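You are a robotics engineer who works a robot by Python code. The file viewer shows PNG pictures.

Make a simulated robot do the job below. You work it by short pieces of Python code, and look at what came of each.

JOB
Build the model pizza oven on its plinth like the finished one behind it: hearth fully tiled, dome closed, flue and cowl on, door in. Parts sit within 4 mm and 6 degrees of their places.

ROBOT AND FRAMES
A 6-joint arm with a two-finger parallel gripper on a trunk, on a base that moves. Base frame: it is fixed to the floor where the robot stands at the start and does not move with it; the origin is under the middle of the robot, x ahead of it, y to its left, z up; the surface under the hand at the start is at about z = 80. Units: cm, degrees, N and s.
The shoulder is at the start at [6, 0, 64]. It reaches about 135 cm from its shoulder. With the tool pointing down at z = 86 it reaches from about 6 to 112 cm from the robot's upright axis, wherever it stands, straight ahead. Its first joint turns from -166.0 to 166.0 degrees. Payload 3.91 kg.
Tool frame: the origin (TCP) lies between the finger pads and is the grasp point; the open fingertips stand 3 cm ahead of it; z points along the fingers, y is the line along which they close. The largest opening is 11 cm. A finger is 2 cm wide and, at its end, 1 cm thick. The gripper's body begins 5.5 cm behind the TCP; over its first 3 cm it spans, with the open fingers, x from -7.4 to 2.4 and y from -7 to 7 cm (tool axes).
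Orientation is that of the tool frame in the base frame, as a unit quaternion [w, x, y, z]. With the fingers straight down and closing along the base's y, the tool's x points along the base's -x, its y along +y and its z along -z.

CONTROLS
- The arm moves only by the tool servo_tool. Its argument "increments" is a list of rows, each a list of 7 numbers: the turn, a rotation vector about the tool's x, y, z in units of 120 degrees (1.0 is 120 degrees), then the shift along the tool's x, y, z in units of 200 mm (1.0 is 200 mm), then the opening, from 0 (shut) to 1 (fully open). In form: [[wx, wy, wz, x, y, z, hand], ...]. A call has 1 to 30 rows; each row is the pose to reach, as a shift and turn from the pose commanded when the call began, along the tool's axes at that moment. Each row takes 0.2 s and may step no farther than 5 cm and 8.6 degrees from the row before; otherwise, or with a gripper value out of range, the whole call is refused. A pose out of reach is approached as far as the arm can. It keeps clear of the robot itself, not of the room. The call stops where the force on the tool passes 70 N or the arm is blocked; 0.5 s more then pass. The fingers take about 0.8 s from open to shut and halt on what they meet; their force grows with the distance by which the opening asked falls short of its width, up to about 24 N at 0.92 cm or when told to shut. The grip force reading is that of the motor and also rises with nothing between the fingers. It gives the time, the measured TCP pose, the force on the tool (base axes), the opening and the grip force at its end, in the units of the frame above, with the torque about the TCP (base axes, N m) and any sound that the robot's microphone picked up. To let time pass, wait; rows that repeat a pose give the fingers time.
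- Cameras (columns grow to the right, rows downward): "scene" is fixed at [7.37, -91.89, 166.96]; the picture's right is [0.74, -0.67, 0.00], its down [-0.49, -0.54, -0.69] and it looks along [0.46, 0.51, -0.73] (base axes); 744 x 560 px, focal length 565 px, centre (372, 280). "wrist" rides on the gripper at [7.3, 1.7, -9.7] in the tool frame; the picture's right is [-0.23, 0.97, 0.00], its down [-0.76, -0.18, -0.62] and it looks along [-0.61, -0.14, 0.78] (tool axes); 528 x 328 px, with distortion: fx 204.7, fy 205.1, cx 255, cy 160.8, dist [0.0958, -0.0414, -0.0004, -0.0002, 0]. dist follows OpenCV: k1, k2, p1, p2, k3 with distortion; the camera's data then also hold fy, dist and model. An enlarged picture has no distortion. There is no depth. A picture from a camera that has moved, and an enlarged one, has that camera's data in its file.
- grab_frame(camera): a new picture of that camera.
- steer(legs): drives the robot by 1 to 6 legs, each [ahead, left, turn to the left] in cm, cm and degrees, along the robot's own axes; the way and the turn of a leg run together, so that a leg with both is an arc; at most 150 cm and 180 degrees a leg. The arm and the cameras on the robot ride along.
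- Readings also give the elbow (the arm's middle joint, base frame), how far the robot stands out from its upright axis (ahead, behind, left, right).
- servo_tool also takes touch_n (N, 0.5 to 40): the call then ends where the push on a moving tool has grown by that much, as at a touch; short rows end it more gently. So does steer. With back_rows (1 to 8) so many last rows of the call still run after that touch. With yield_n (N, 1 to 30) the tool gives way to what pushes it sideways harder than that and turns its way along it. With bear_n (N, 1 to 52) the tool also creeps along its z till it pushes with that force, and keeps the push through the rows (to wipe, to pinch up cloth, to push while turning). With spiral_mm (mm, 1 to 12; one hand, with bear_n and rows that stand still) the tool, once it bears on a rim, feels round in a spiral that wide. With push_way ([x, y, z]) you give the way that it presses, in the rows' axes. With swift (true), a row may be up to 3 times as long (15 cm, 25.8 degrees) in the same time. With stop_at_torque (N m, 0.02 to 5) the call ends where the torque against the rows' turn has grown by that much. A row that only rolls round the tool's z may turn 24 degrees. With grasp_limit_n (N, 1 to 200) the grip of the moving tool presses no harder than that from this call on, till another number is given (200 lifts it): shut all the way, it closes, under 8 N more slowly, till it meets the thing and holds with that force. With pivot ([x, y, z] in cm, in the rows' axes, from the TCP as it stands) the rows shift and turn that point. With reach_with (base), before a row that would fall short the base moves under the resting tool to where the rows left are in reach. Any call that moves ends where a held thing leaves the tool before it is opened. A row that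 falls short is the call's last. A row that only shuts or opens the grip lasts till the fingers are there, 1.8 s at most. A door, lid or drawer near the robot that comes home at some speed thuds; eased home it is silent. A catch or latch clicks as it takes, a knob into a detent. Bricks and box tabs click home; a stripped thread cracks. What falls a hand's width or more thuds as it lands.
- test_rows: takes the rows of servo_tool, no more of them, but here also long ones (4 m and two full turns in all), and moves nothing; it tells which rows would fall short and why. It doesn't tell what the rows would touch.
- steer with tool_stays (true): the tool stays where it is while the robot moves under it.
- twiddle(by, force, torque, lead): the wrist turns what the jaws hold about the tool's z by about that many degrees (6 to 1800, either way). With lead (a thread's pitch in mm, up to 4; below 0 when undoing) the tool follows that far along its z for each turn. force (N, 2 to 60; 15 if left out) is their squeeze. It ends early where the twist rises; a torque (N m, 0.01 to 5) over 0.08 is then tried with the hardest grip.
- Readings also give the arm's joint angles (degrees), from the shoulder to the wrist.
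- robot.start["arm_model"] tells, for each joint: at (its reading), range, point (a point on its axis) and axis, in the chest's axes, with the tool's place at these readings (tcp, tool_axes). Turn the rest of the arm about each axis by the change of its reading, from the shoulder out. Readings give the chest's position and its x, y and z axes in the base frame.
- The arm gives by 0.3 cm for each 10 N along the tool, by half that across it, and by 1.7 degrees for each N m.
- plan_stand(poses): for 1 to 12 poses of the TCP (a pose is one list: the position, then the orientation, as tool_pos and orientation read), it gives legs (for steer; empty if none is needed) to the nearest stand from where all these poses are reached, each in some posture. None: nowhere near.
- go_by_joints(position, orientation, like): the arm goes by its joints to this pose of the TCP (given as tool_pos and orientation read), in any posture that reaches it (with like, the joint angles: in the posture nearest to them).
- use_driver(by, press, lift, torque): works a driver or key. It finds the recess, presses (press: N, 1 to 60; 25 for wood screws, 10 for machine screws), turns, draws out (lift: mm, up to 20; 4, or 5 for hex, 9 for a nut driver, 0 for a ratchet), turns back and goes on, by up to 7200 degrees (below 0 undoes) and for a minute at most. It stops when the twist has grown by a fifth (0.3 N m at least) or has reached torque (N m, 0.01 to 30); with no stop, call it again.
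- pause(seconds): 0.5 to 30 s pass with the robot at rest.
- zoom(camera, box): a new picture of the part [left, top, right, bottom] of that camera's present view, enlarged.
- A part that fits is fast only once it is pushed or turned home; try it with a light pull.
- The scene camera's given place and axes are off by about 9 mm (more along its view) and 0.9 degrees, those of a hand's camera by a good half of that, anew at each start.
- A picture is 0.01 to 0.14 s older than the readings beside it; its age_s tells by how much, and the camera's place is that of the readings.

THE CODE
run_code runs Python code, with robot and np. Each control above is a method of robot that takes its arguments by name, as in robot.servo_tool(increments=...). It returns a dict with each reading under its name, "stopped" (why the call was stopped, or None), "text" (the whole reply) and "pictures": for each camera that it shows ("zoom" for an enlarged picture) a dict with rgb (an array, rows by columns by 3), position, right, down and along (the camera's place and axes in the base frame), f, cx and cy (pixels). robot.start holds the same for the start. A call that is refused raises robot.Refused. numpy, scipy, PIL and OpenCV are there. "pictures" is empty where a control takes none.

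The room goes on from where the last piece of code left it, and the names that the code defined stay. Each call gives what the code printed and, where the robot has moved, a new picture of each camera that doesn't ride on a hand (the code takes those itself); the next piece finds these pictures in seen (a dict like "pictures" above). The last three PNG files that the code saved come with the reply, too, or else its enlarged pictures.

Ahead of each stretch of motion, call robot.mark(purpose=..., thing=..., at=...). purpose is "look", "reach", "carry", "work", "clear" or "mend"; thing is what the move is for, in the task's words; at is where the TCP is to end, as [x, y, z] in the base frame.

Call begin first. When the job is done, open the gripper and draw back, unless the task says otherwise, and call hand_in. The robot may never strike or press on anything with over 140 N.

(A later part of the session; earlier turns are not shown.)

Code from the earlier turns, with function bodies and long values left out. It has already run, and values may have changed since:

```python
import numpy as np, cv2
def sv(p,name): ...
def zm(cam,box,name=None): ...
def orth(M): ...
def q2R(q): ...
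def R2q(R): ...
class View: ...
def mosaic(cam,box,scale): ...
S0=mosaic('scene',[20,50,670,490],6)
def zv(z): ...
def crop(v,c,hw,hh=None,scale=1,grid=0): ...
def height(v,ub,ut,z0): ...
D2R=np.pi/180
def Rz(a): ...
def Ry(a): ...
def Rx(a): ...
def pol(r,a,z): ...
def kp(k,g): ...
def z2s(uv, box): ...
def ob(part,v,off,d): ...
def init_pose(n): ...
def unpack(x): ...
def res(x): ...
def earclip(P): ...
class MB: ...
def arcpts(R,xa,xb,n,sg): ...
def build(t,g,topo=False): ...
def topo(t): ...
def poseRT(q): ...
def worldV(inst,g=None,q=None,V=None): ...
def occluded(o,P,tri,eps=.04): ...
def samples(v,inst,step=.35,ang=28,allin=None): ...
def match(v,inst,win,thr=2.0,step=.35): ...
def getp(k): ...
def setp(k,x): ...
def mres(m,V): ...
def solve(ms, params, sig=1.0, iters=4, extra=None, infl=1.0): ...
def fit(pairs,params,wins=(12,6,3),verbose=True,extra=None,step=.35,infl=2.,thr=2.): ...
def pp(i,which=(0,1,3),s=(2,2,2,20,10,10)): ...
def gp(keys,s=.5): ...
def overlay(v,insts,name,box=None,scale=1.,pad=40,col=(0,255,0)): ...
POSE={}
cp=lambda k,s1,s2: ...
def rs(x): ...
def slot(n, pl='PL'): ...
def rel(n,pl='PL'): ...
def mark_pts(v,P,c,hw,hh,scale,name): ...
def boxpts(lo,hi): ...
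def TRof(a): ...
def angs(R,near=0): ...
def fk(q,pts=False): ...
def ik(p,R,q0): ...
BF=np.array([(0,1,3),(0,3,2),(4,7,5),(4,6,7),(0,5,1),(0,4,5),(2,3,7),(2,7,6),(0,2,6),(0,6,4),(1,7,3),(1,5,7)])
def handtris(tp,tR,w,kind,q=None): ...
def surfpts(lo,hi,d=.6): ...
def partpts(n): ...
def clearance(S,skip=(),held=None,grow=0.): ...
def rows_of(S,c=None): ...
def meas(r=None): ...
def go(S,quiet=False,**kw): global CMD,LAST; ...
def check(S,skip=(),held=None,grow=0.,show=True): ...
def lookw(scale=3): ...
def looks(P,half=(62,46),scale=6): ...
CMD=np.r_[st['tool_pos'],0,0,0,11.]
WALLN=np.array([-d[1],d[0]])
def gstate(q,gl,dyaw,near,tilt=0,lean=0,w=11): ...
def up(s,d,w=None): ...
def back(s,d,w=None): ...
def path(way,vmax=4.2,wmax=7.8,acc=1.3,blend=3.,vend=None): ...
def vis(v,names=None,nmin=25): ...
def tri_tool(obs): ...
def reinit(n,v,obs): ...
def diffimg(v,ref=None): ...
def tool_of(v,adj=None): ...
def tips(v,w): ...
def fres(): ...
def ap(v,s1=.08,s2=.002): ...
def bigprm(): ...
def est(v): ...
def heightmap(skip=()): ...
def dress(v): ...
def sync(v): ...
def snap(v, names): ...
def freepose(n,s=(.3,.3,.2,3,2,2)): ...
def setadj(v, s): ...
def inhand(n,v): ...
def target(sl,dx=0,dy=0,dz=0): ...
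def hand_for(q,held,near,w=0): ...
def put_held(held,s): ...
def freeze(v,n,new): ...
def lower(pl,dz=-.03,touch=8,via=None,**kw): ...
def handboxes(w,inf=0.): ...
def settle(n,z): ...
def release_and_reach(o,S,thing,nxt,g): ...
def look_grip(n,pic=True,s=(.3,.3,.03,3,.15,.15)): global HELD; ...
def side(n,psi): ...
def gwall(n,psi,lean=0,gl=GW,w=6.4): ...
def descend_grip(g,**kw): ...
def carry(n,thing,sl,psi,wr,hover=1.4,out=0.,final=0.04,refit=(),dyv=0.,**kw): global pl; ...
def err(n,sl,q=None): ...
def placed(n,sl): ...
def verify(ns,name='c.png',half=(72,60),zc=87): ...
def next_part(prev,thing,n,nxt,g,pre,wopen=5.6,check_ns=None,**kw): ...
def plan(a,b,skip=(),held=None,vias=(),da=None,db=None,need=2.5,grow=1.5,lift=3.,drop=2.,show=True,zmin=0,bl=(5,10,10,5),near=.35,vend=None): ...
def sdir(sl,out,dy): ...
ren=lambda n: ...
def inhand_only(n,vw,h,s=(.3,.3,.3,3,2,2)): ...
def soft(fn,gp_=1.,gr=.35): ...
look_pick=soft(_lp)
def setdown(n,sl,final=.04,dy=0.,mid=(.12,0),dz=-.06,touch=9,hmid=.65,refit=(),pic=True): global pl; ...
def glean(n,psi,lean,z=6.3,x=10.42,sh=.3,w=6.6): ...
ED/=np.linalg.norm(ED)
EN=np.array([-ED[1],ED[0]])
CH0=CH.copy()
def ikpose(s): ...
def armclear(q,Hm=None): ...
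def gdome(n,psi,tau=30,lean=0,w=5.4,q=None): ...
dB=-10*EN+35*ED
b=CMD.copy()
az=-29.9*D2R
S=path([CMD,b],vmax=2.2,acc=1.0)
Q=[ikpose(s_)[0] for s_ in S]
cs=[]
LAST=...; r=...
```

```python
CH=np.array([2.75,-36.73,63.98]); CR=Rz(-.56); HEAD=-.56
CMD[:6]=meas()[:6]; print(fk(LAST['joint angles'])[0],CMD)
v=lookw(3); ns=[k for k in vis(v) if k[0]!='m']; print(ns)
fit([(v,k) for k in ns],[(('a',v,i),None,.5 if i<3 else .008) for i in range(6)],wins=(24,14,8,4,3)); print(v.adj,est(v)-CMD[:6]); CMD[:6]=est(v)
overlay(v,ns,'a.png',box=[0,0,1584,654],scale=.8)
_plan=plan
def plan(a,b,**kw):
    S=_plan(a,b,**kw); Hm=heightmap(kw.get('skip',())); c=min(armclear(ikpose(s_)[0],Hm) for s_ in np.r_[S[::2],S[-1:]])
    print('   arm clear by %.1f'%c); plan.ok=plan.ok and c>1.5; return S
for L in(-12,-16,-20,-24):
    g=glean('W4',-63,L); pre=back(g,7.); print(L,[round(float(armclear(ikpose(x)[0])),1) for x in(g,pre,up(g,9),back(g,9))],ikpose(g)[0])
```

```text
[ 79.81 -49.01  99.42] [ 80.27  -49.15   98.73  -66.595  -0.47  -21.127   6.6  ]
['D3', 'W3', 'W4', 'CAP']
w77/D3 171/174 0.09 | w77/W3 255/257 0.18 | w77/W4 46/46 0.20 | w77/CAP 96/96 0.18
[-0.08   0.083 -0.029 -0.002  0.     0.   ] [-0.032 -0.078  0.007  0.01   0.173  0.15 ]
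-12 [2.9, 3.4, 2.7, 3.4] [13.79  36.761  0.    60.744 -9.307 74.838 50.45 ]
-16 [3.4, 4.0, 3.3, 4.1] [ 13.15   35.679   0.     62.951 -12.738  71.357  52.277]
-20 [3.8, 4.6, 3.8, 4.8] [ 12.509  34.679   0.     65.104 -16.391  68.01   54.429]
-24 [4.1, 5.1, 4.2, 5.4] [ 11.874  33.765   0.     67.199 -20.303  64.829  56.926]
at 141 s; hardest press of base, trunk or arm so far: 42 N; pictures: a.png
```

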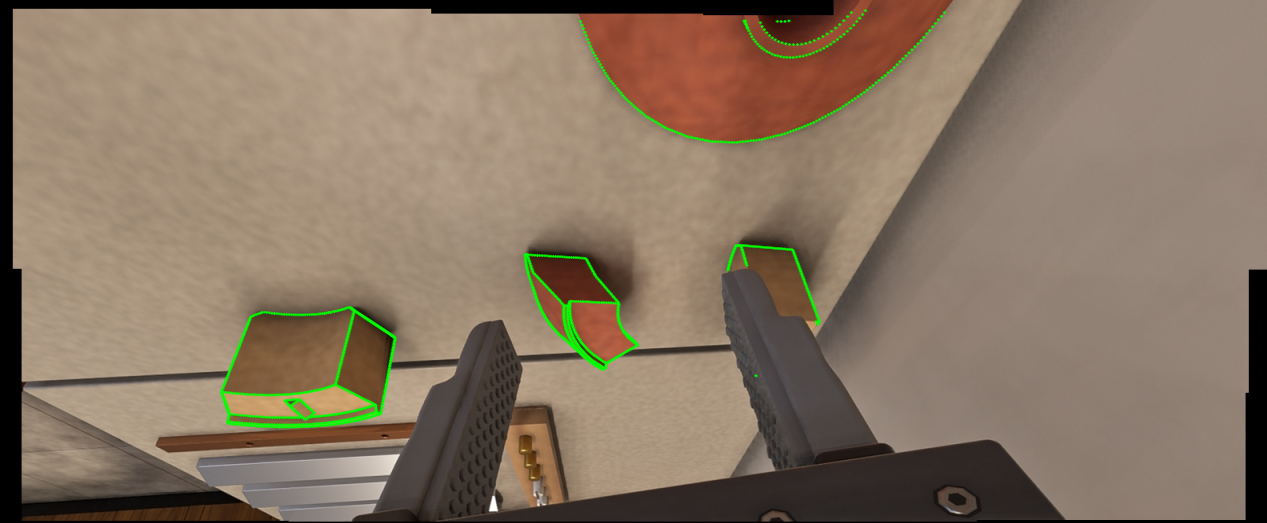

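```python
WALLP=np.array([98.333,-37.745])   # no allowance behind the table's far edge
g=glean('W4',-63,-16,x=10.47,sh=.15,w=6.2); pre=back(g,6.4)
def wallclear(S): return min((-((np.concatenate([boxpts(*b) for b in handboxes(s_[6])])@TRof(s_[3:6]).T+s_[:3])[:,:2]-WALLP)@WALLN).min() for s_ in S)
S=path([CMD,back(g,11),pre],blend=[(12,4)])
c=check(S,grow=.6); print('wall',wallclear(np.r_[S,[g]]),'arm',min(armclear(ikpose(x)[0]) for x in np.r_[S,[g]]))
if c.min()>.8 and wallclear(np.r_[S,[g]])>.8:
    robot.mark(purpose='reach',thing='wall block',at=g[:3].round(1).tolist())
    r=go(S); v,s=look_pick('W4')
```

```text
9 rows; clear body [18.3, 18.1, 17.4, 15.3, 14.4, 13.1, 11.6, 10.4, 9.6] 
 fingers [12.6, 12.4, 12.9, 14.4, 13.6, 5.5, 4.1, 5.1, 5.2]  
 every row is in reach
wall 1.0520261238453241 arm 3.3331219109826016
t 143.1 at [ 94.86  -62.46   92.61  -63.086  -0.056 -15.952   6.23 ] err [ 0.112 -0.089  0.072 -0.109 -0.056  0.048] F [0.4, 1.0, -0.7] T [0.03, -0.03, 0.05] grip 0.1 q [12.4, 33.6, 0.0, 59.2, -12.7, 76.9, 52.0] joints allow a turn about the tool's z of: [120.0, -220.0] hardest press of base, trunk or arm so far: 42 N stops so far: 2
w79/D3 158/169 0.23 | w79/W4 247/256 0.20
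hand est-cmd [ 0.003 -0.111  0.052 -0.175  0.097  0.013] part moved [ 0.006 -0.002  0.    -0.011  0.     0.   ]
at 143 s; hardest press of base, trunk or arm so far: 42 N; pictures: scene, a.png, b.png
```

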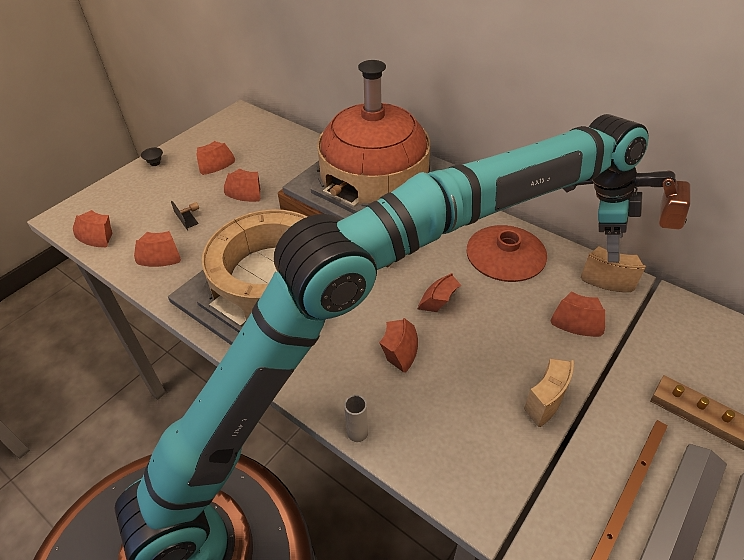

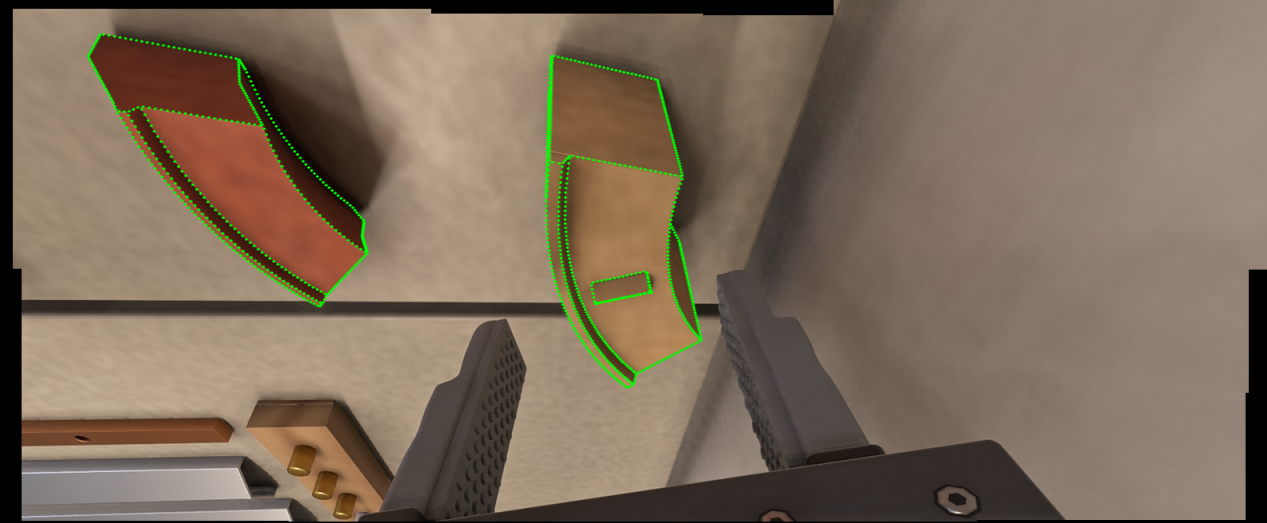

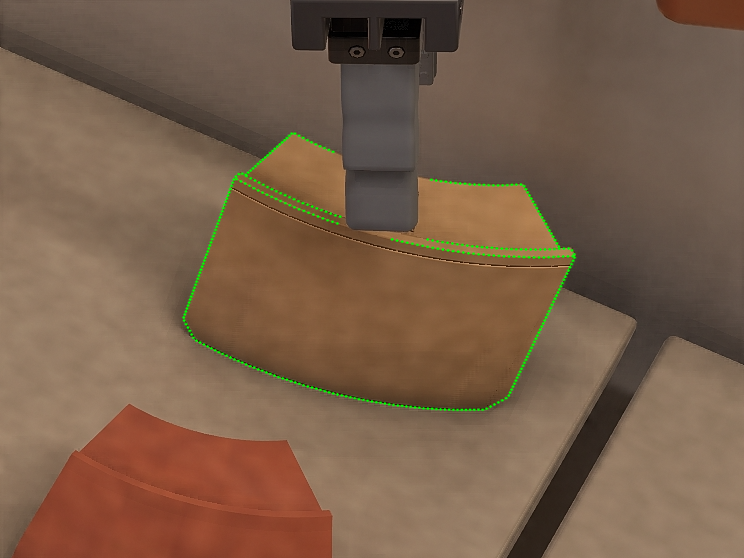

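```python
_go=go
def go(S,quiet=False,**kw):
    r=_go(S,quiet=True,**kw)
    if 'leant' in r['text'] or 'sound' in r['text'] or 'heard' in r['text']: print('!!!',r['text'])
    if not quiet and not r['stopped']:
        ex=[l for l in r['text'].split('\n') if not l.startswith(('clock','tool_pos','orientation','force','torque','width','gripper_force','joint','elbow','robot x','stands out','chest','hardest press of base','stops so far'))]
        print('t',r['clock'],'w',r['width'],'F',r['force'],'T',r['torque'],'grip',r['gripper_force'],'q',r['joint angles'],*ex)
    return r
g=glean('W4',-63,-16,x=10.47,sh=.15,w=6.2)
r=descend_grip(g); v=look_grip('W4',pic=False)
v,s=carry('W4','wall block','w-2',0,(3.6,4.3),out=.5,dyv=.5,hover=1.6,db=sdir('w-2',.05,.25),da=(-.25,.05,1),drop=4,vend=.6,refit=['AR'])
print(err('W4','w-2'))
```

```text
t 146.1 w 3.98 F [-0.5, 1.2, 0.0] T [0.04, -0.03, -0.02] grip 23.9 q [13.2, 35.1, 0.0, 63.2, -12.6, 71.6, 52.0]
w80/D3 109/116 0.18 | w80/W4 155/160 0.16
hand est-cmd [-0.035  0.095 -0.01   0.151 -0.117  0.254] part moved [-0.011 -0.034 -0.009 -0.042  0.024 -0.027] origin in hand [ 1.411 10.446  6.124]
plan: 23 rows, top z 98.2, least clearance on the way 4.7; every row is in reach ; elbow min 60 
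   arm clear by 3.5
place [ 43.535 -28.015  89.561  -2.106  -0.152 -15.755   0.   ]
t 151.5 w 3.95 F [0.0, -0.4, -5.5] T [0.03, 0.02, -0.01] grip 23.7 q [-14.2, -21.2, 0.0, 126.4, -5.4, 59.8, 17.7]
w81/AR 64/64 0.22 | w81/PL 60/70 0.66 | w81/T1 98/98 0.46 | w81/T2 74/74 0.21 | w81/W1 97/105 0.33 | w81/W5 39/46 0.29 | s82/AR 104/111 0.46
w81/W4 136/138 0.21 | s82/W4 116/117 0.28
hand est-cmd [ 0.046  0.016  0.109  0.105 -0.279  0.06 ] slip [ 0.022 -0.005  0.018] [ 0.05  -0.23  -0.257]
W4 in oven frame [   0.376   -0.617    4.805 -102.518   -0.402   -0.155]
   AR [   0.04     0.091    3.169 -179.85 ]
[ 0.517  0.566  1.708  0.17  -0.396  0.339]
at 152 s; hardest press of base, trunk or arm so far: 42 N; pictures: scene, a.png, b.png
```

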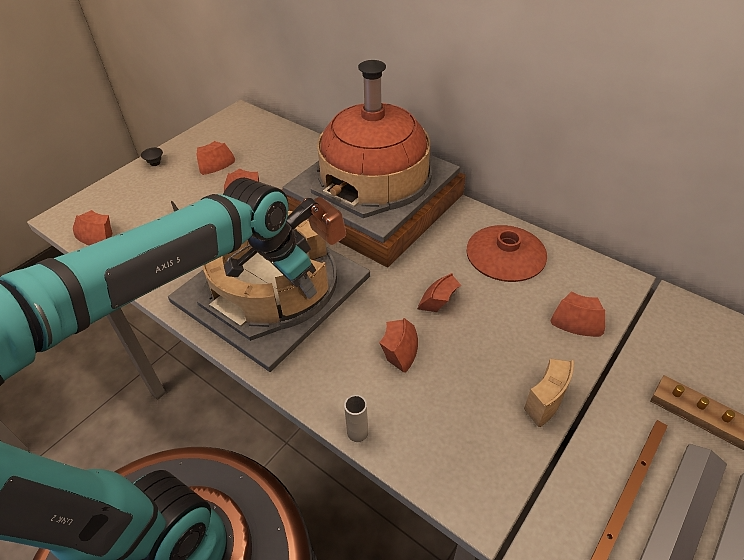

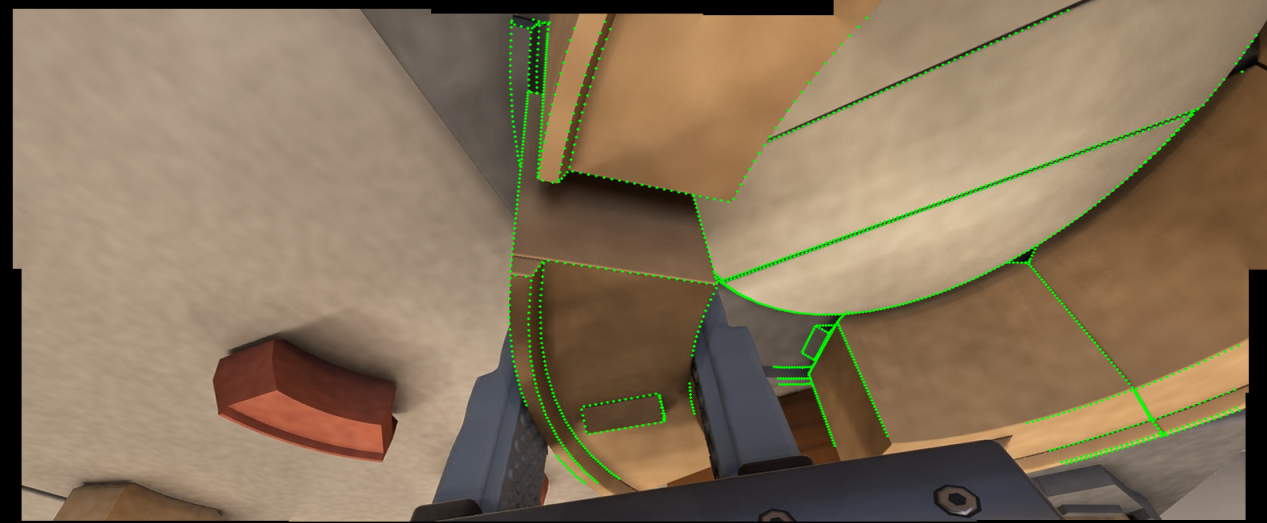

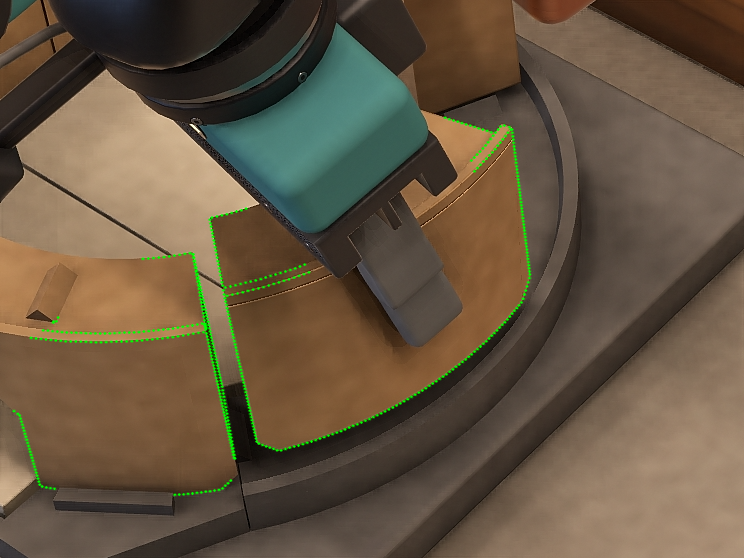

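```python
v,s=setdown('W4','w-2',dy=-.03,mid=(.13,.06),pic=False)
e=err('W4','w-2')
if np.abs(e[:3]).max()<.2:
    placed('W4','w-2')
    g=gwall('W3',11); pre=up(g,5.8)
    v,s=next_part('W4','wall block','W3','wall block',g,pre,drop=3.5,lift=7,da='ax',check_ns=['W4','W1','W5','AR','W2'])
```

```text
t 153.4 w 3.95 F [2.1, 1.7, -1.4] T [0.01, 0.0, 0.01] grip 23.5 q [-14.9, -21.4, 0.0, 128.4, -5.2, 58.1, 19.0]
w83/AR 96/99 0.30 | w83/PL 62/69 0.75 | w83/T1 87/87 0.39 | w83/T2 72/72 0.21 | w83/W1 72/78 0.44 | w83/W5 30/37 0.59
w83/W4 120/126 0.18 | s84/W4 88/89 0.23
hand est-cmd [-0.047 -0.024  0.061 -0.16   0.225  0.016] slip [ 0.002 -0.016  0.029] [ 0.175 -0.114  0.011]
W4 in oven frame [  -0.055   -0.048    3.183 -103.074    0.055   -0.101]
error in its place (out, sideways, up, rx, ry, yaw) [ 0.059 -0.083  0.002  0.099  0.059 -0.217]
grasp [ 63.121 -72.837  86.086  11.402   0.      0.      6.4  ] [[ 9.3  3.  99. ]]
plan: 19 rows, top z 98.5, least clearance on the way 2.5; every row is in reach ; elbow min 90 
   arm clear by 12.8
t 159.8 w 6.38 F [-0.1, 0.4, 0.4] T [-0.02, -0.01, 0.01] grip 0.0 q [30.4, 11.0, 0.0, 93.0, 0.3, 75.8, -42.3]
w86/D1 66/66 0.17 | w86/W3 226/236 0.22 | w86/CAP 53/53 0.14
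hand est-cmd [-0.029  0.03  -0.102 -0.106  0.32  -0.078] part moved [ 0.006  0.     0.    -0.02   0.     0.   ]
at 160 s; hardest press of base, trunk or arm so far: 42 N; pictures: scene, a.png, b.png
```

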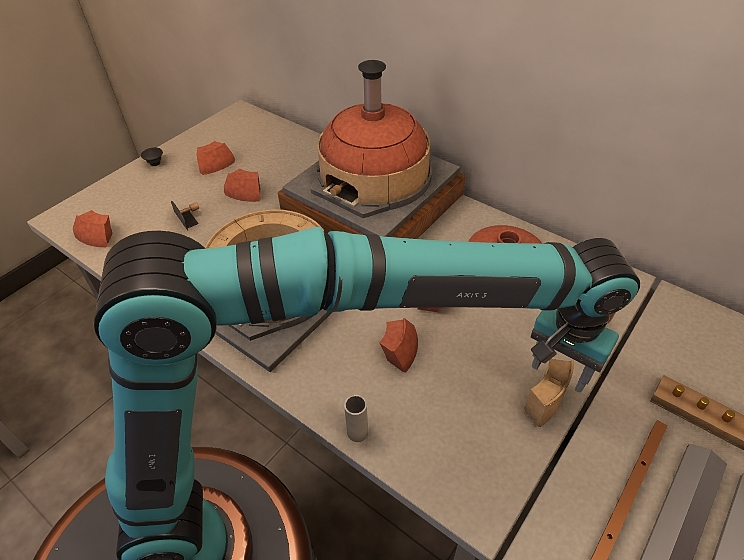

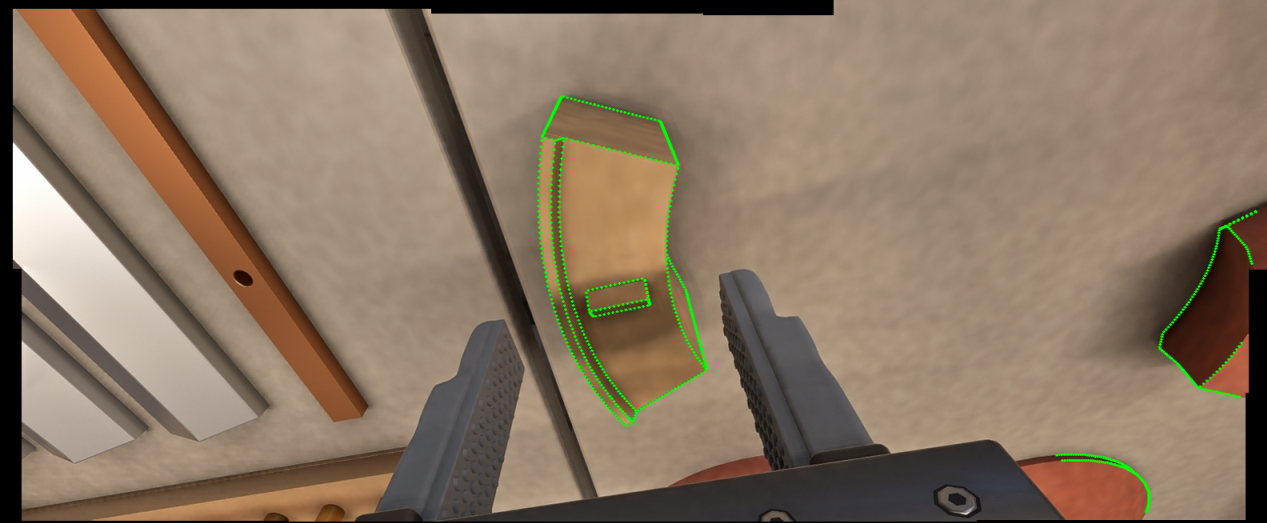

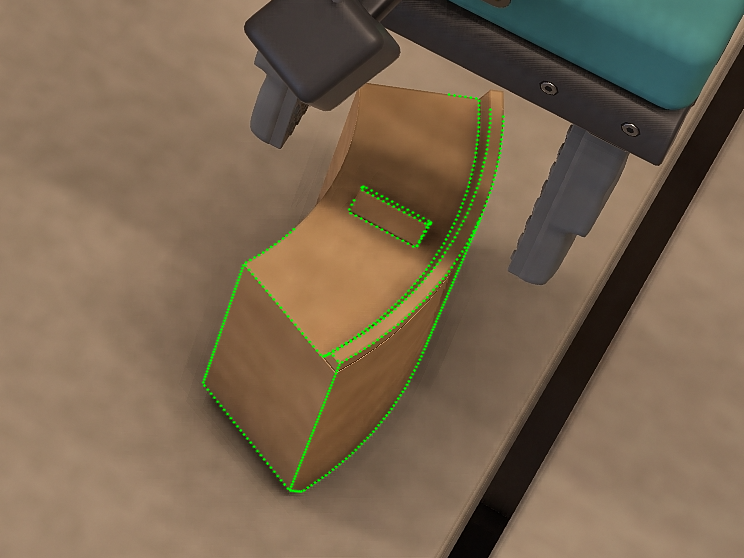

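```python
g=gwall('W3',11)
r=descend_grip(g); v=look_grip('W3',pic=False)
v,s=carry('W3','wall block','w-1',49,(3.6,4.1),out=1.5,hover=1.6,db=sdir('w-1',.55,0),drop=5,vend=.6,refit=['W4','W1'])
print(err('W3','w-1'),err('W4','w-2'),err('W1','w0'))
```

```text
t 162.1 w 3.93 F [-0.2, 0.6, 0.0] T [-0.05, 0.0, 0.02] grip 24.0 q [30.3, 12.3, 0.0, 97.5, 0.0, 70.1, -42.2]
w88/W3 146/154 0.21
hand est-cmd [-0.033  0.002 -0.073  0.002  0.037  0.183] part moved [ 0.    -0.041  0.012 -0.152 -0.05  -0.111] origin in hand [-0.043 10.448  5.921]
plan: 20 rows, top z 97.8, least clearance on the way 5.1; every row is in reach ; elbow min 90 
   arm clear by 14.0
place [ 52.173 -24.423  89.158  49.283   0.107   0.282   0.   ]
t 167.3 w 3.92 F [-0.6, 0.0, -4.2] T [-0.04, 0.02, -0.03] grip 23.9 q [-13.2, -6.1, 0.0, 113.8, -0.1, 72.6, -36.5]
w89/PL 43/53 0.36 | w89/T1 87/90 0.41 | w89/T2 96/96 0.21 | w89/T3 52/55 0.42 | w89/W4 75/76 0.17 | w89/W5 47/55 0.82 | s90/W4 153/153 0.36
w89/W3 133/142 0.35 | s90/W3 121/124 0.25
hand est-cmd [ 0.001 -0.099 -0.199 -0.151  0.177  0.157] slip [ 0.018  0.016 -0.019] [-0.064 -0.017 -0.116]
W3 in oven frame [  0.892  -1.247   4.622 -51.463   0.052   0.274]
   W4 [  -0.088   -0.035    3.17  -102.89 ]
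[ 1.531 -0.087  1.408 -0.14   0.241 -0.035] [ 0.053 -0.084  0.     0.     0.    -0.033] [-0.047  0.019  0.     0.     0.    -0.288]
at 167 s; hardest press of base, trunk or arm so far: 42 N; pictures: scene, a.png, b.png
```

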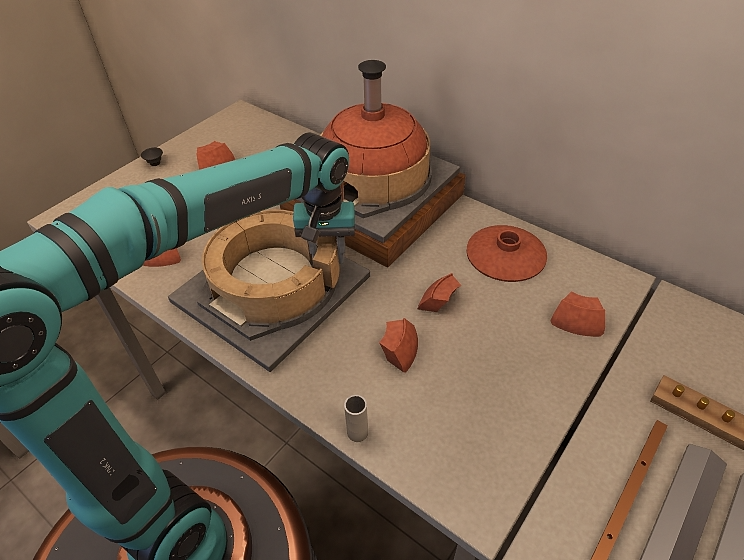

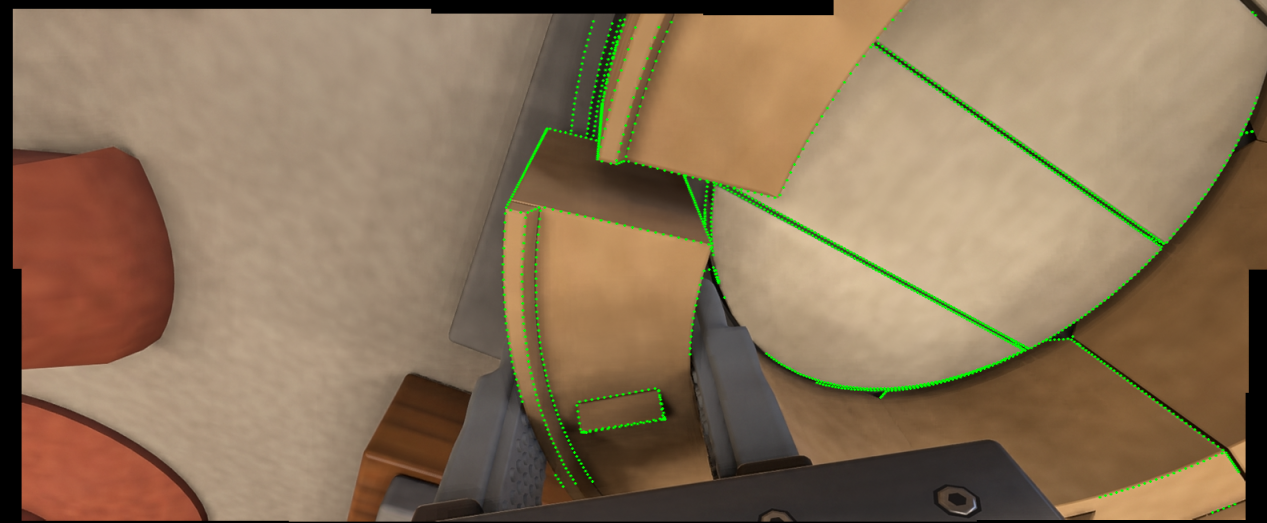

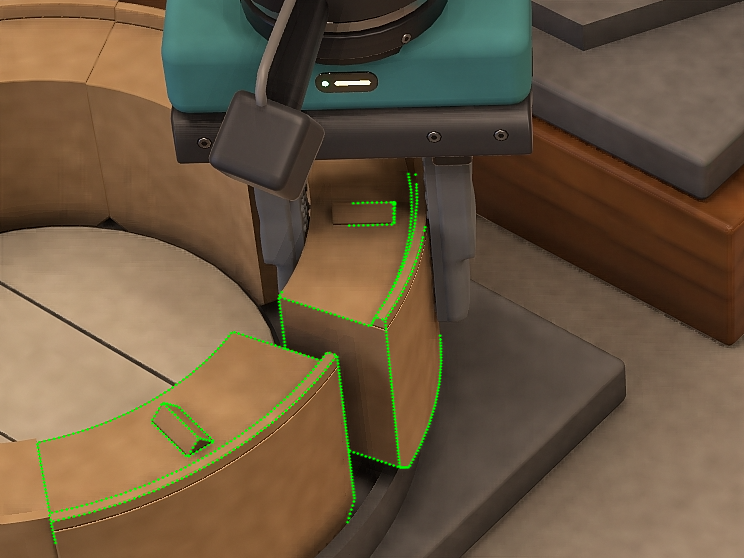

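```python
v,s=setdown('W3','w-1',final=.06,dy=-.03,mid=(.16,0),hmid=.85,refit=['W4'])
```

```text
t 169.5 w 3.92 F [-0.8, 0.1, -3.1] T [0.07, -0.04, -0.01] grip 23.5 q [-14.6, -6.6, 0.0, 115.8, 0.0, 71.1, -35.1]
w91/T1 63/64 0.37 | w91/T2 95/95 0.16 | w91/T3 61/63 0.32 | w91/W4 44/45 0.26 | w91/W5 39/47 0.37 | s92/W4 158/158 0.33
w91/W3 99/106 0.30 | s92/W3 109/113 0.28
hand est-cmd [-0.027 -0.001  0.098 -0.026  0.15   0.148] slip [ 0.01   0.029 -0.038] [-0.242  0.09  -0.026]
W3 in oven frame [ -0.056  -0.04    3.274 -51.43    0.077   0.452]
   W4 [  -0.08    -0.041    3.17  -102.933]
error in its place (out, sideways, up, rx, ry, yaw) [-0.004 -0.069  0.032 -0.238  0.392 -0.001]
at 170 s; hardest press of base, trunk or arm so far: 42 N; pictures: scene, a.png, b.png
```

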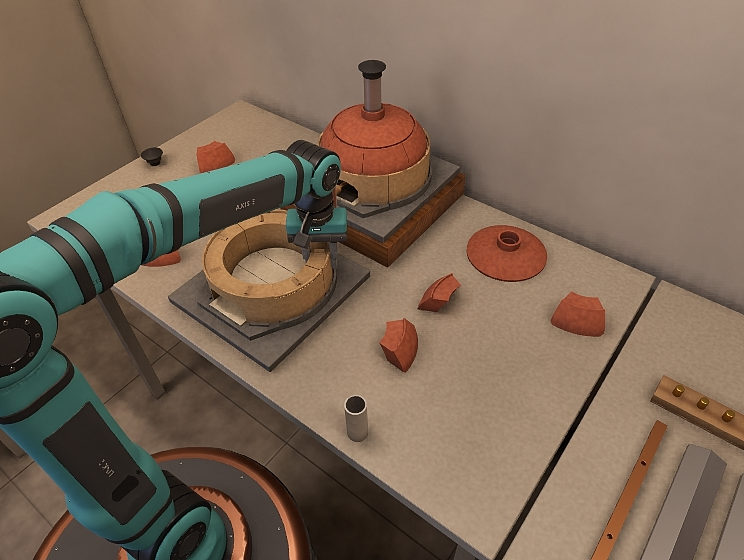

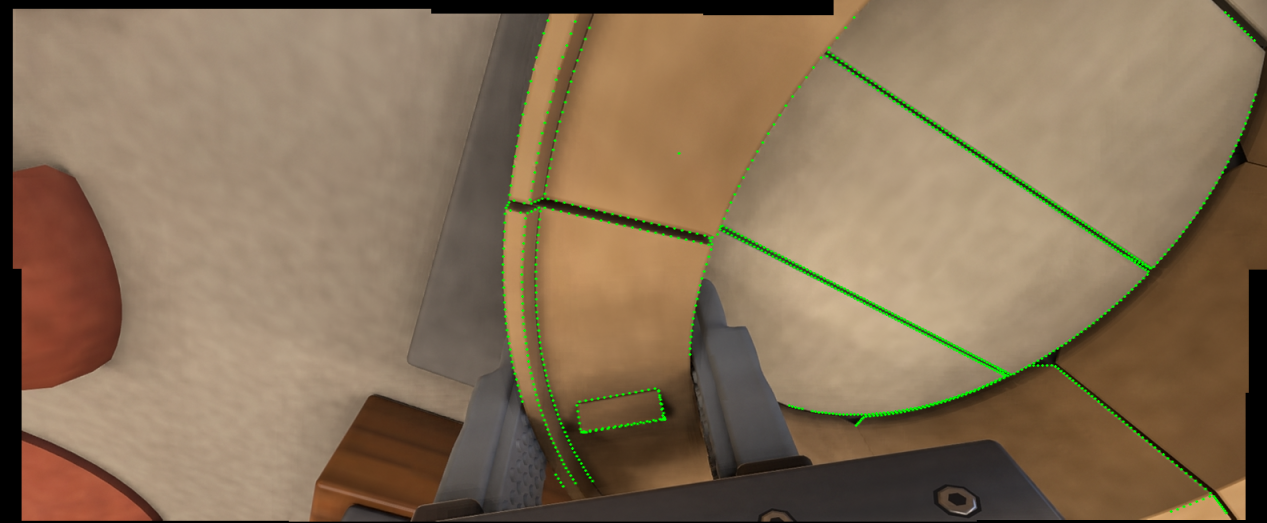

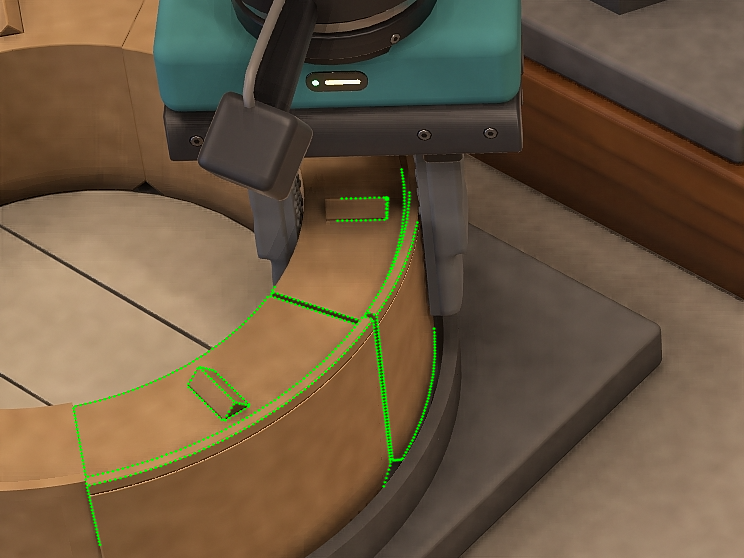

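```python
placed('W3','w-1')
GD=[7.23,0,5.1]
SEQ=[('D1','d-2',11,-2),('D6','d-1',-65,-131),('D3','d0',-62,-79),('D5','d1',-60,-28),('D7','d2',-40,23),('D4','d3',-6,75),('D2','d-3',32,126)]
keep={k:POSE[k].copy() for k in POSE}
for n,sl,p0,p1 in SEQ:
    g=gdome(n,p0,w=5.2); Hm=heightmap([n]); o=[]
    for x in(g,back(g,4.6),up(g,10)):
        q,e_=ikpose(x); o.append(armclear(q,Hm))
    print(n,'pick',g.round(1),ikpose(g)[0].round(0),np.round(o,1),clearance([g,back(g,4.6)],skip=[n],grow=.4)[:,:2].ravel().round(1),'wall %.1f'%wallclear([g,back(g,4.6)]))
    POSE[n]=target(sl,.08); p=gdome(n,p1,w=4.8)
    print('   place',p.round(1),ikpose(p)[0].round(0),ikpose(up(p,8))[0].round(0),clearance([p,back(p,3)],skip=[n],grow=.2)[:,:2].ravel().round(1))
POSE.update(keep)
```

```text
D1 pick [ 67.  -44.9  85.2  11.5  30.    0.    5.2] [ 15.  12.   0. 102.  27.  82. -35.] [13.1 13.3 13.9] [4.1 0.7 8.  4.7] wall 20.0
   place [ 44.5 -10.3  95.3  -2.3  30.    0.    4.8] [-22. -14.   0. 119.  30.  65.  13.] [-22. -14.   0. 111.  29.  73.  17.] [5.5 3.7 8.2 6.3]
D6 pick [ 24.6  24.2  85.2 -64.9 -30.    0.    5.2] [-65.  15.   0.  98.  19.  91. 126.] [14.3 14.  14.8] [ 6.1  0.7 10.   4.7] wall 40.8
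   place [  38.7  -12.8   95.3 -130.9  -30.     0.     4.8] [-22. -11.   0. 116.  26.  90. 149.] [-22. -12.   0. 109.  27.  97. 152.] [5.5 3.7 8.2 6.3]
D3 pick [ 83.5 -65.2  85.2 -61.7 -30.    0.    5.2] [ 14.  36.   0.  66. -20. 101.  47.] [3.3 2.4 3.5] [   6.1    0.7 -142.3    4.7] wall -0.4
   place [ 37.  -18.9  95.3 -79.4 -30.    0.    4.8] [-24.  -9.   0. 115.   7. 104. 103.] [-24. -10.   0. 107.   7. 112. 104.] [5.5 3.7 8.2 6.3]
D5 pick [ 58.7  14.1  85.2 -59.5 -30.    0.    5.2] [-41.  28.   0.  79.   5. 103. 100.] [7.1 6.  7.9] [6.1 0.7 9.8 4.7] wall 9.1
   place [ 40.8 -24.   95.3 -28.  -30.    0.    4.8] [-27. -10.   0. 116. -17.  99.  56.] [-27. -11.   0. 108. -18. 107.  53.] [5.5 3.7 8.2 6.3]
D7 pick [ 31.9   8.3  85.2 -39.6 -30.    0.    5.2] [-56.   8.   0. 108.   3.  95.  95.] [11.9 15.2 16.1] [4.9 0.7 6.3 4.7] wall 37.5
   place [ 47.1 -24.3  95.3  23.4 -30.    0.    4.8] [-29. -12.   0. 117. -30.  79.  12.] [-29. -13.   0. 110. -30.  87.   7.] [5.5 3.7 8.2 6.3]
D4 pick [ 58.4  30.5  85.2  -5.8 -30.    0.    5.2] [-54.  39.   0.  60. -15. 107.  58.] [4.5 3.4 4.3] [ 6.1  0.7 10.   4.7] wall 11.2
   place [ 51.3 -19.5  95.3  74.8 -30.    0.    4.8] [-28. -15.   0. 119. -24.  55. -37.] [-28. -15.   0. 112. -22.  62. -41.] [1.6 3.7 3.8 6.3]
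D2 pick [ 51.6 -46.1  85.2  31.7 -30.    0.    5.2] [  0. -12.   0. 128. -33.  51. -15.] [ 5.4  7.4 13.7] [ 6.1  0.7 10.   4.7] wall 35.7
   place [ 50.1 -13.2  95.3 126.3 -30.    0.    4.8] [ -24.  -15.    0.  120.    9.   46. -107.] [ -24.  -16.    0.  112.    8.   55. -105.] [1.2 3.7 3.8 6.3]
at 170 s; hardest press of base, trunk or arm so far: 42 N; pictures: none, as the robot has not moved
```

```python
def handboxes(w,inf=0.):
    B=[((-2.4,-5.7,-8.5),(2.4,5.7,-5.5)),((-2.4,-5.5,-11),(2.4,5.5,-8.5)),((-12,-3.8,-17),(-4.5,3.8,-3.3)),((6,0,-13),(10.5,3.6,-8.5)),((-4.8,-4.8,-25),(4.8,4.8,-11))]
    Fg=[]
    for s in(1,-1):
        for z0,z1,t,hx in((1.2,3,1.0,1.0),(-3.5,1.2,1.5,1.05),(-7,-3.5,1.8,1.25)):
            ys=sorted([s*w/2,s*(w/2+t)]); Fg.append(((-hx,ys[0],z0),(hx,ys[1],z1)))
    return [(np.array(a)-inf,np.array(b)+inf) for a,b in B+Fg]
g=gdome('D1',11,w=5.3); pre=back(g,4.8)
v,s=next_part('W3','wall block','D1','dome piece',g,pre,drop=3,lift=7,db='ax',check_ns=['W3','W4','W1','W5','AR','W2'])
```

```text
grasp [ 66.956 -44.873  85.186  11.462  30.      0.      5.3  ] [[ 4.058  0.677 99.   ]]
plan: 15 rows, top z 98.1, least clearance on the way 1.1; every row is in reach ; elbow min 91 
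   arm clear by 13.1
t 174.3 w 5.35 F [-0.4, 0.8, -1.1] T [-0.01, -0.02, 0.03] grip 0.1 q [16.5, 11.5, 0.0, 97.8, 25.9, 86.1, -34.0]
w94/D1 152/160 0.11 | w94/CAP 58/58 0.13
hand est-cmd [-0.041 -0.085 -0.032  0.078 -0.169  0.025] part moved [-0.006 -0.005  0.    -0.002  0.     0.   ]
at 174 s; hardest press of base, trunk or arm so far: 42 N; pictures: scene, a.png, b.png
```

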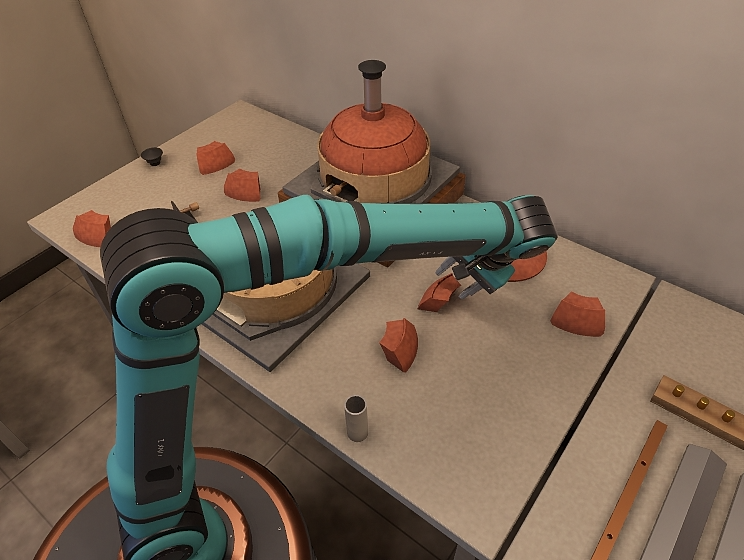

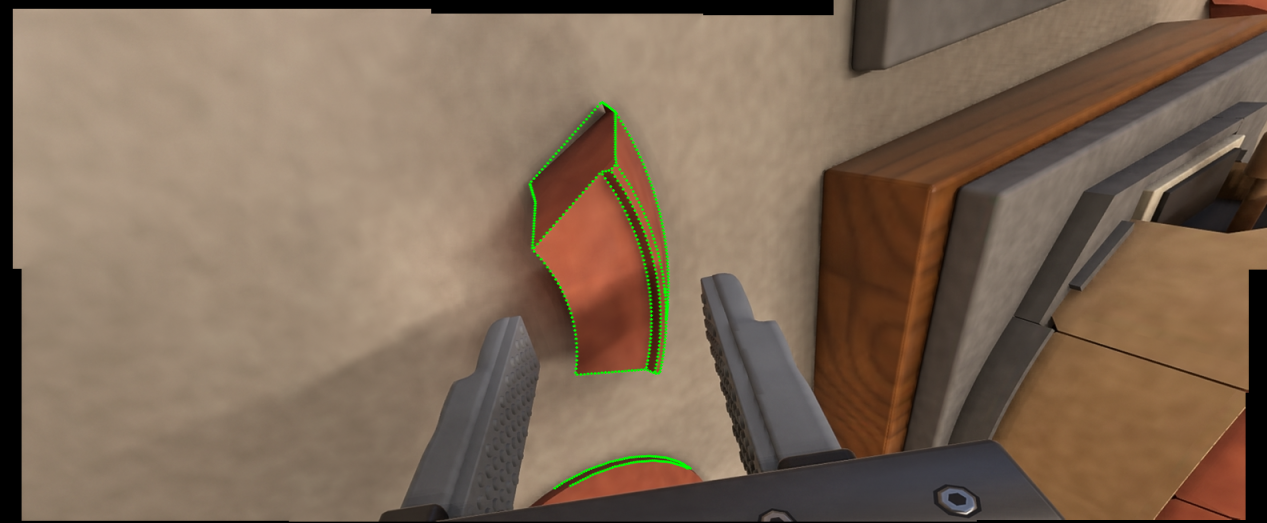

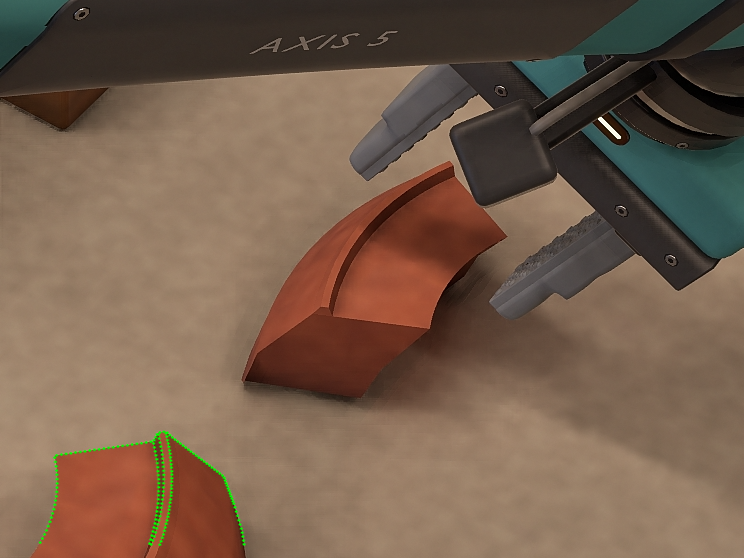

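```python
def handtris(tp,tR,w,kind,q=None):
    T=[]
    for k,(lo,hi) in enumerate(handboxes(w,.1 if kind=='wrist' else .15)):
        if kind=='wrist' and k in(2,3,4): continue
        T.append((boxpts(lo,hi)@tR.T+tp)[BF])
    if kind=='scene' and q is not None:
        P=fk(q,True)[2]
        for a,b,r in((P[1],P[3],6.5),(P[3],P[4],6.5),(P[4],P[5],4.3)):
            z=(b-a)/np.linalg.norm(b-a); x=np.cross(z,S0.p0-a); x/=np.linalg.norm(x); Rm=np.c_[x,np.cross(z,x),z]
            T.append((boxpts((-r,-.5,-r*.8),(r,.5,np.linalg.norm(b-a)+r*.8))@Rm.T+a)[BF])
    return np.concatenate(T)
g=gdome('D1',11,w=5.3)
r=descend_grip(g); v=look_grip('D1',s=(.3,.3,.15,3,2,2))
s=looks(worldV('D1').mean(0)); overlay(s,vis(s,['D1','D2'],5),'b.png',box=[0,0,744,558])
```

```text
t 176.8 w 3.67 F [0.5, 0.5, -0.5] T [0.0, -0.01, 0.0] grip 24.2 q [14.5, 11.7, 0.0, 102.1, 26.7, 81.5, -34.3]
w96/D1 135/146 0.09
hand est-cmd [-0.    -0.003 -0.016 -0.01   0.006  0.016] part moved [-0.054  0.071  0.09  -0.096 -0.674 -0.232] origin in hand [ 0.037 -8.686  0.751]
at 177 s; hardest press of base, trunk or arm so far: 42 N; pictures: scene, a.png, b.png
```

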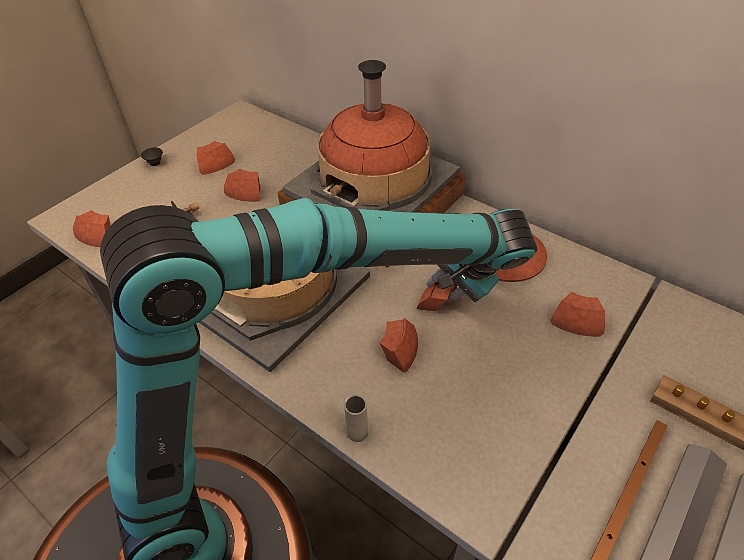

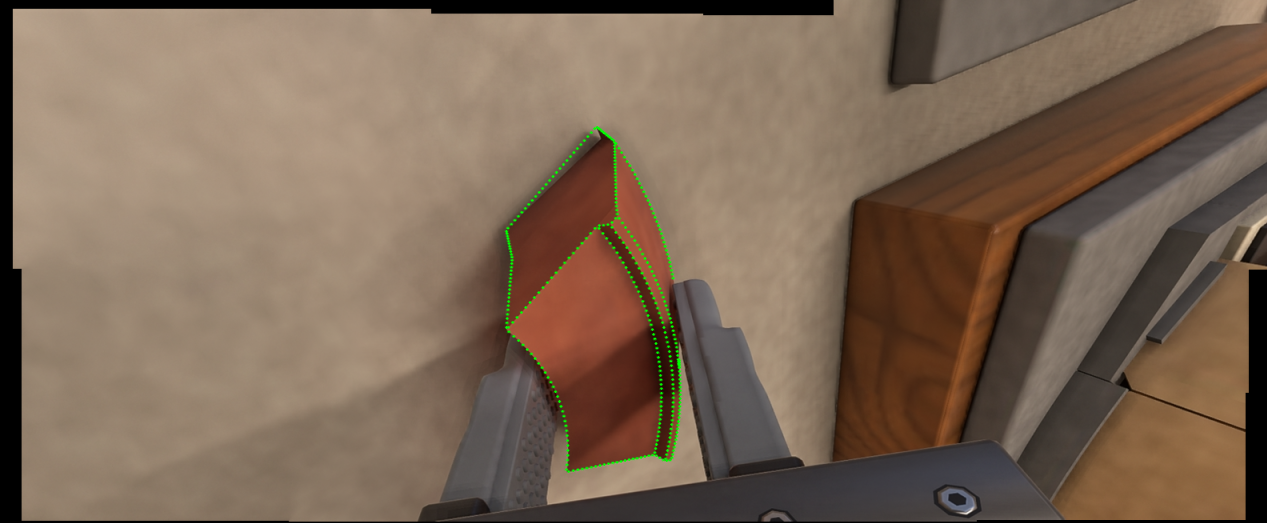

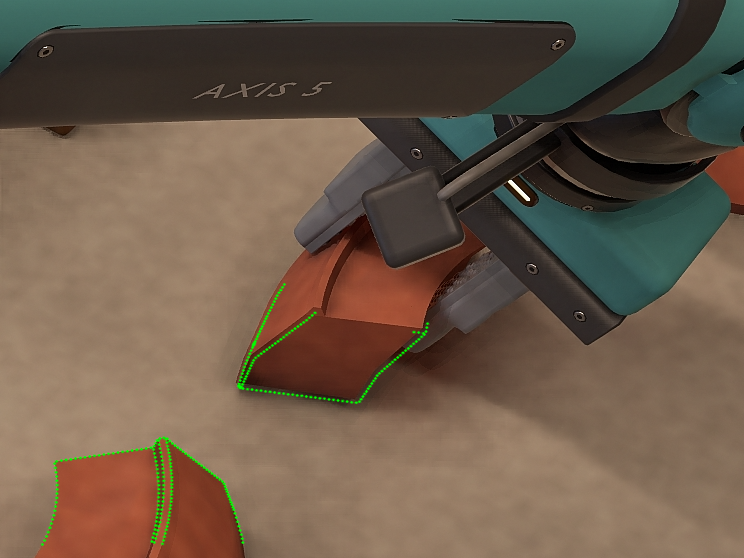

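```python
v,s=carry('D1','dome piece','d-2',-2,(3.4,3.9),out=.1,hover=1.8,drop=3,vend=.6,final=.08,refit=['W5','W2'])
print(err('D1','d-2'))
```

```text
plan: 18 rows, top z 100.1, least clearance on the way 2.6; every row is in reach ; elbow min 94 
   arm clear by 13.2
place [ 44.546 -10.406  95.293  -2.268  30.712   0.125   0.   ]
t 181.6 w 3.67 F [0.0, -0.3, -3.1] T [-0.04, 0.02, 0.0] grip 23.5 q [-21.7, -13.9, 0.0, 116.9, 30.6, 67.4, 13.5]
w98/AR 64/67 0.48 | w98/PL 78/102 0.59 | w98/T1 87/88 0.31 | w98/T2 122/123 0.20 | w98/T3 106/107 0.27 | w98/T4 35/55 0.47 | w98/W2 121/130 0.30 | s99/W5 101/102 0.46 | s99/W2 146/149 0.42
w98/D1 135/145 0.30 | s99/D1 84/86 0.27
hand est-cmd [ 0.07   0.002 -0.021  0.081 -0.047  0.309] slip [ 0.026  0.004 -0.061] [0.095 0.063 0.121]
D1 in oven frame [ 0.066  0.06  11.965 77.31  -0.128  0.387]
   W5 [-0.001  0.064  3.17  50.901]
   W2 [  0.027   0.011   3.168 102.98 ]
[ 0.073 -0.022  1.816  0.382  0.143  0.168]
at 182 s; hardest press of base, trunk or arm so far: 42 N; pictures: scene, a.png, b.png
```

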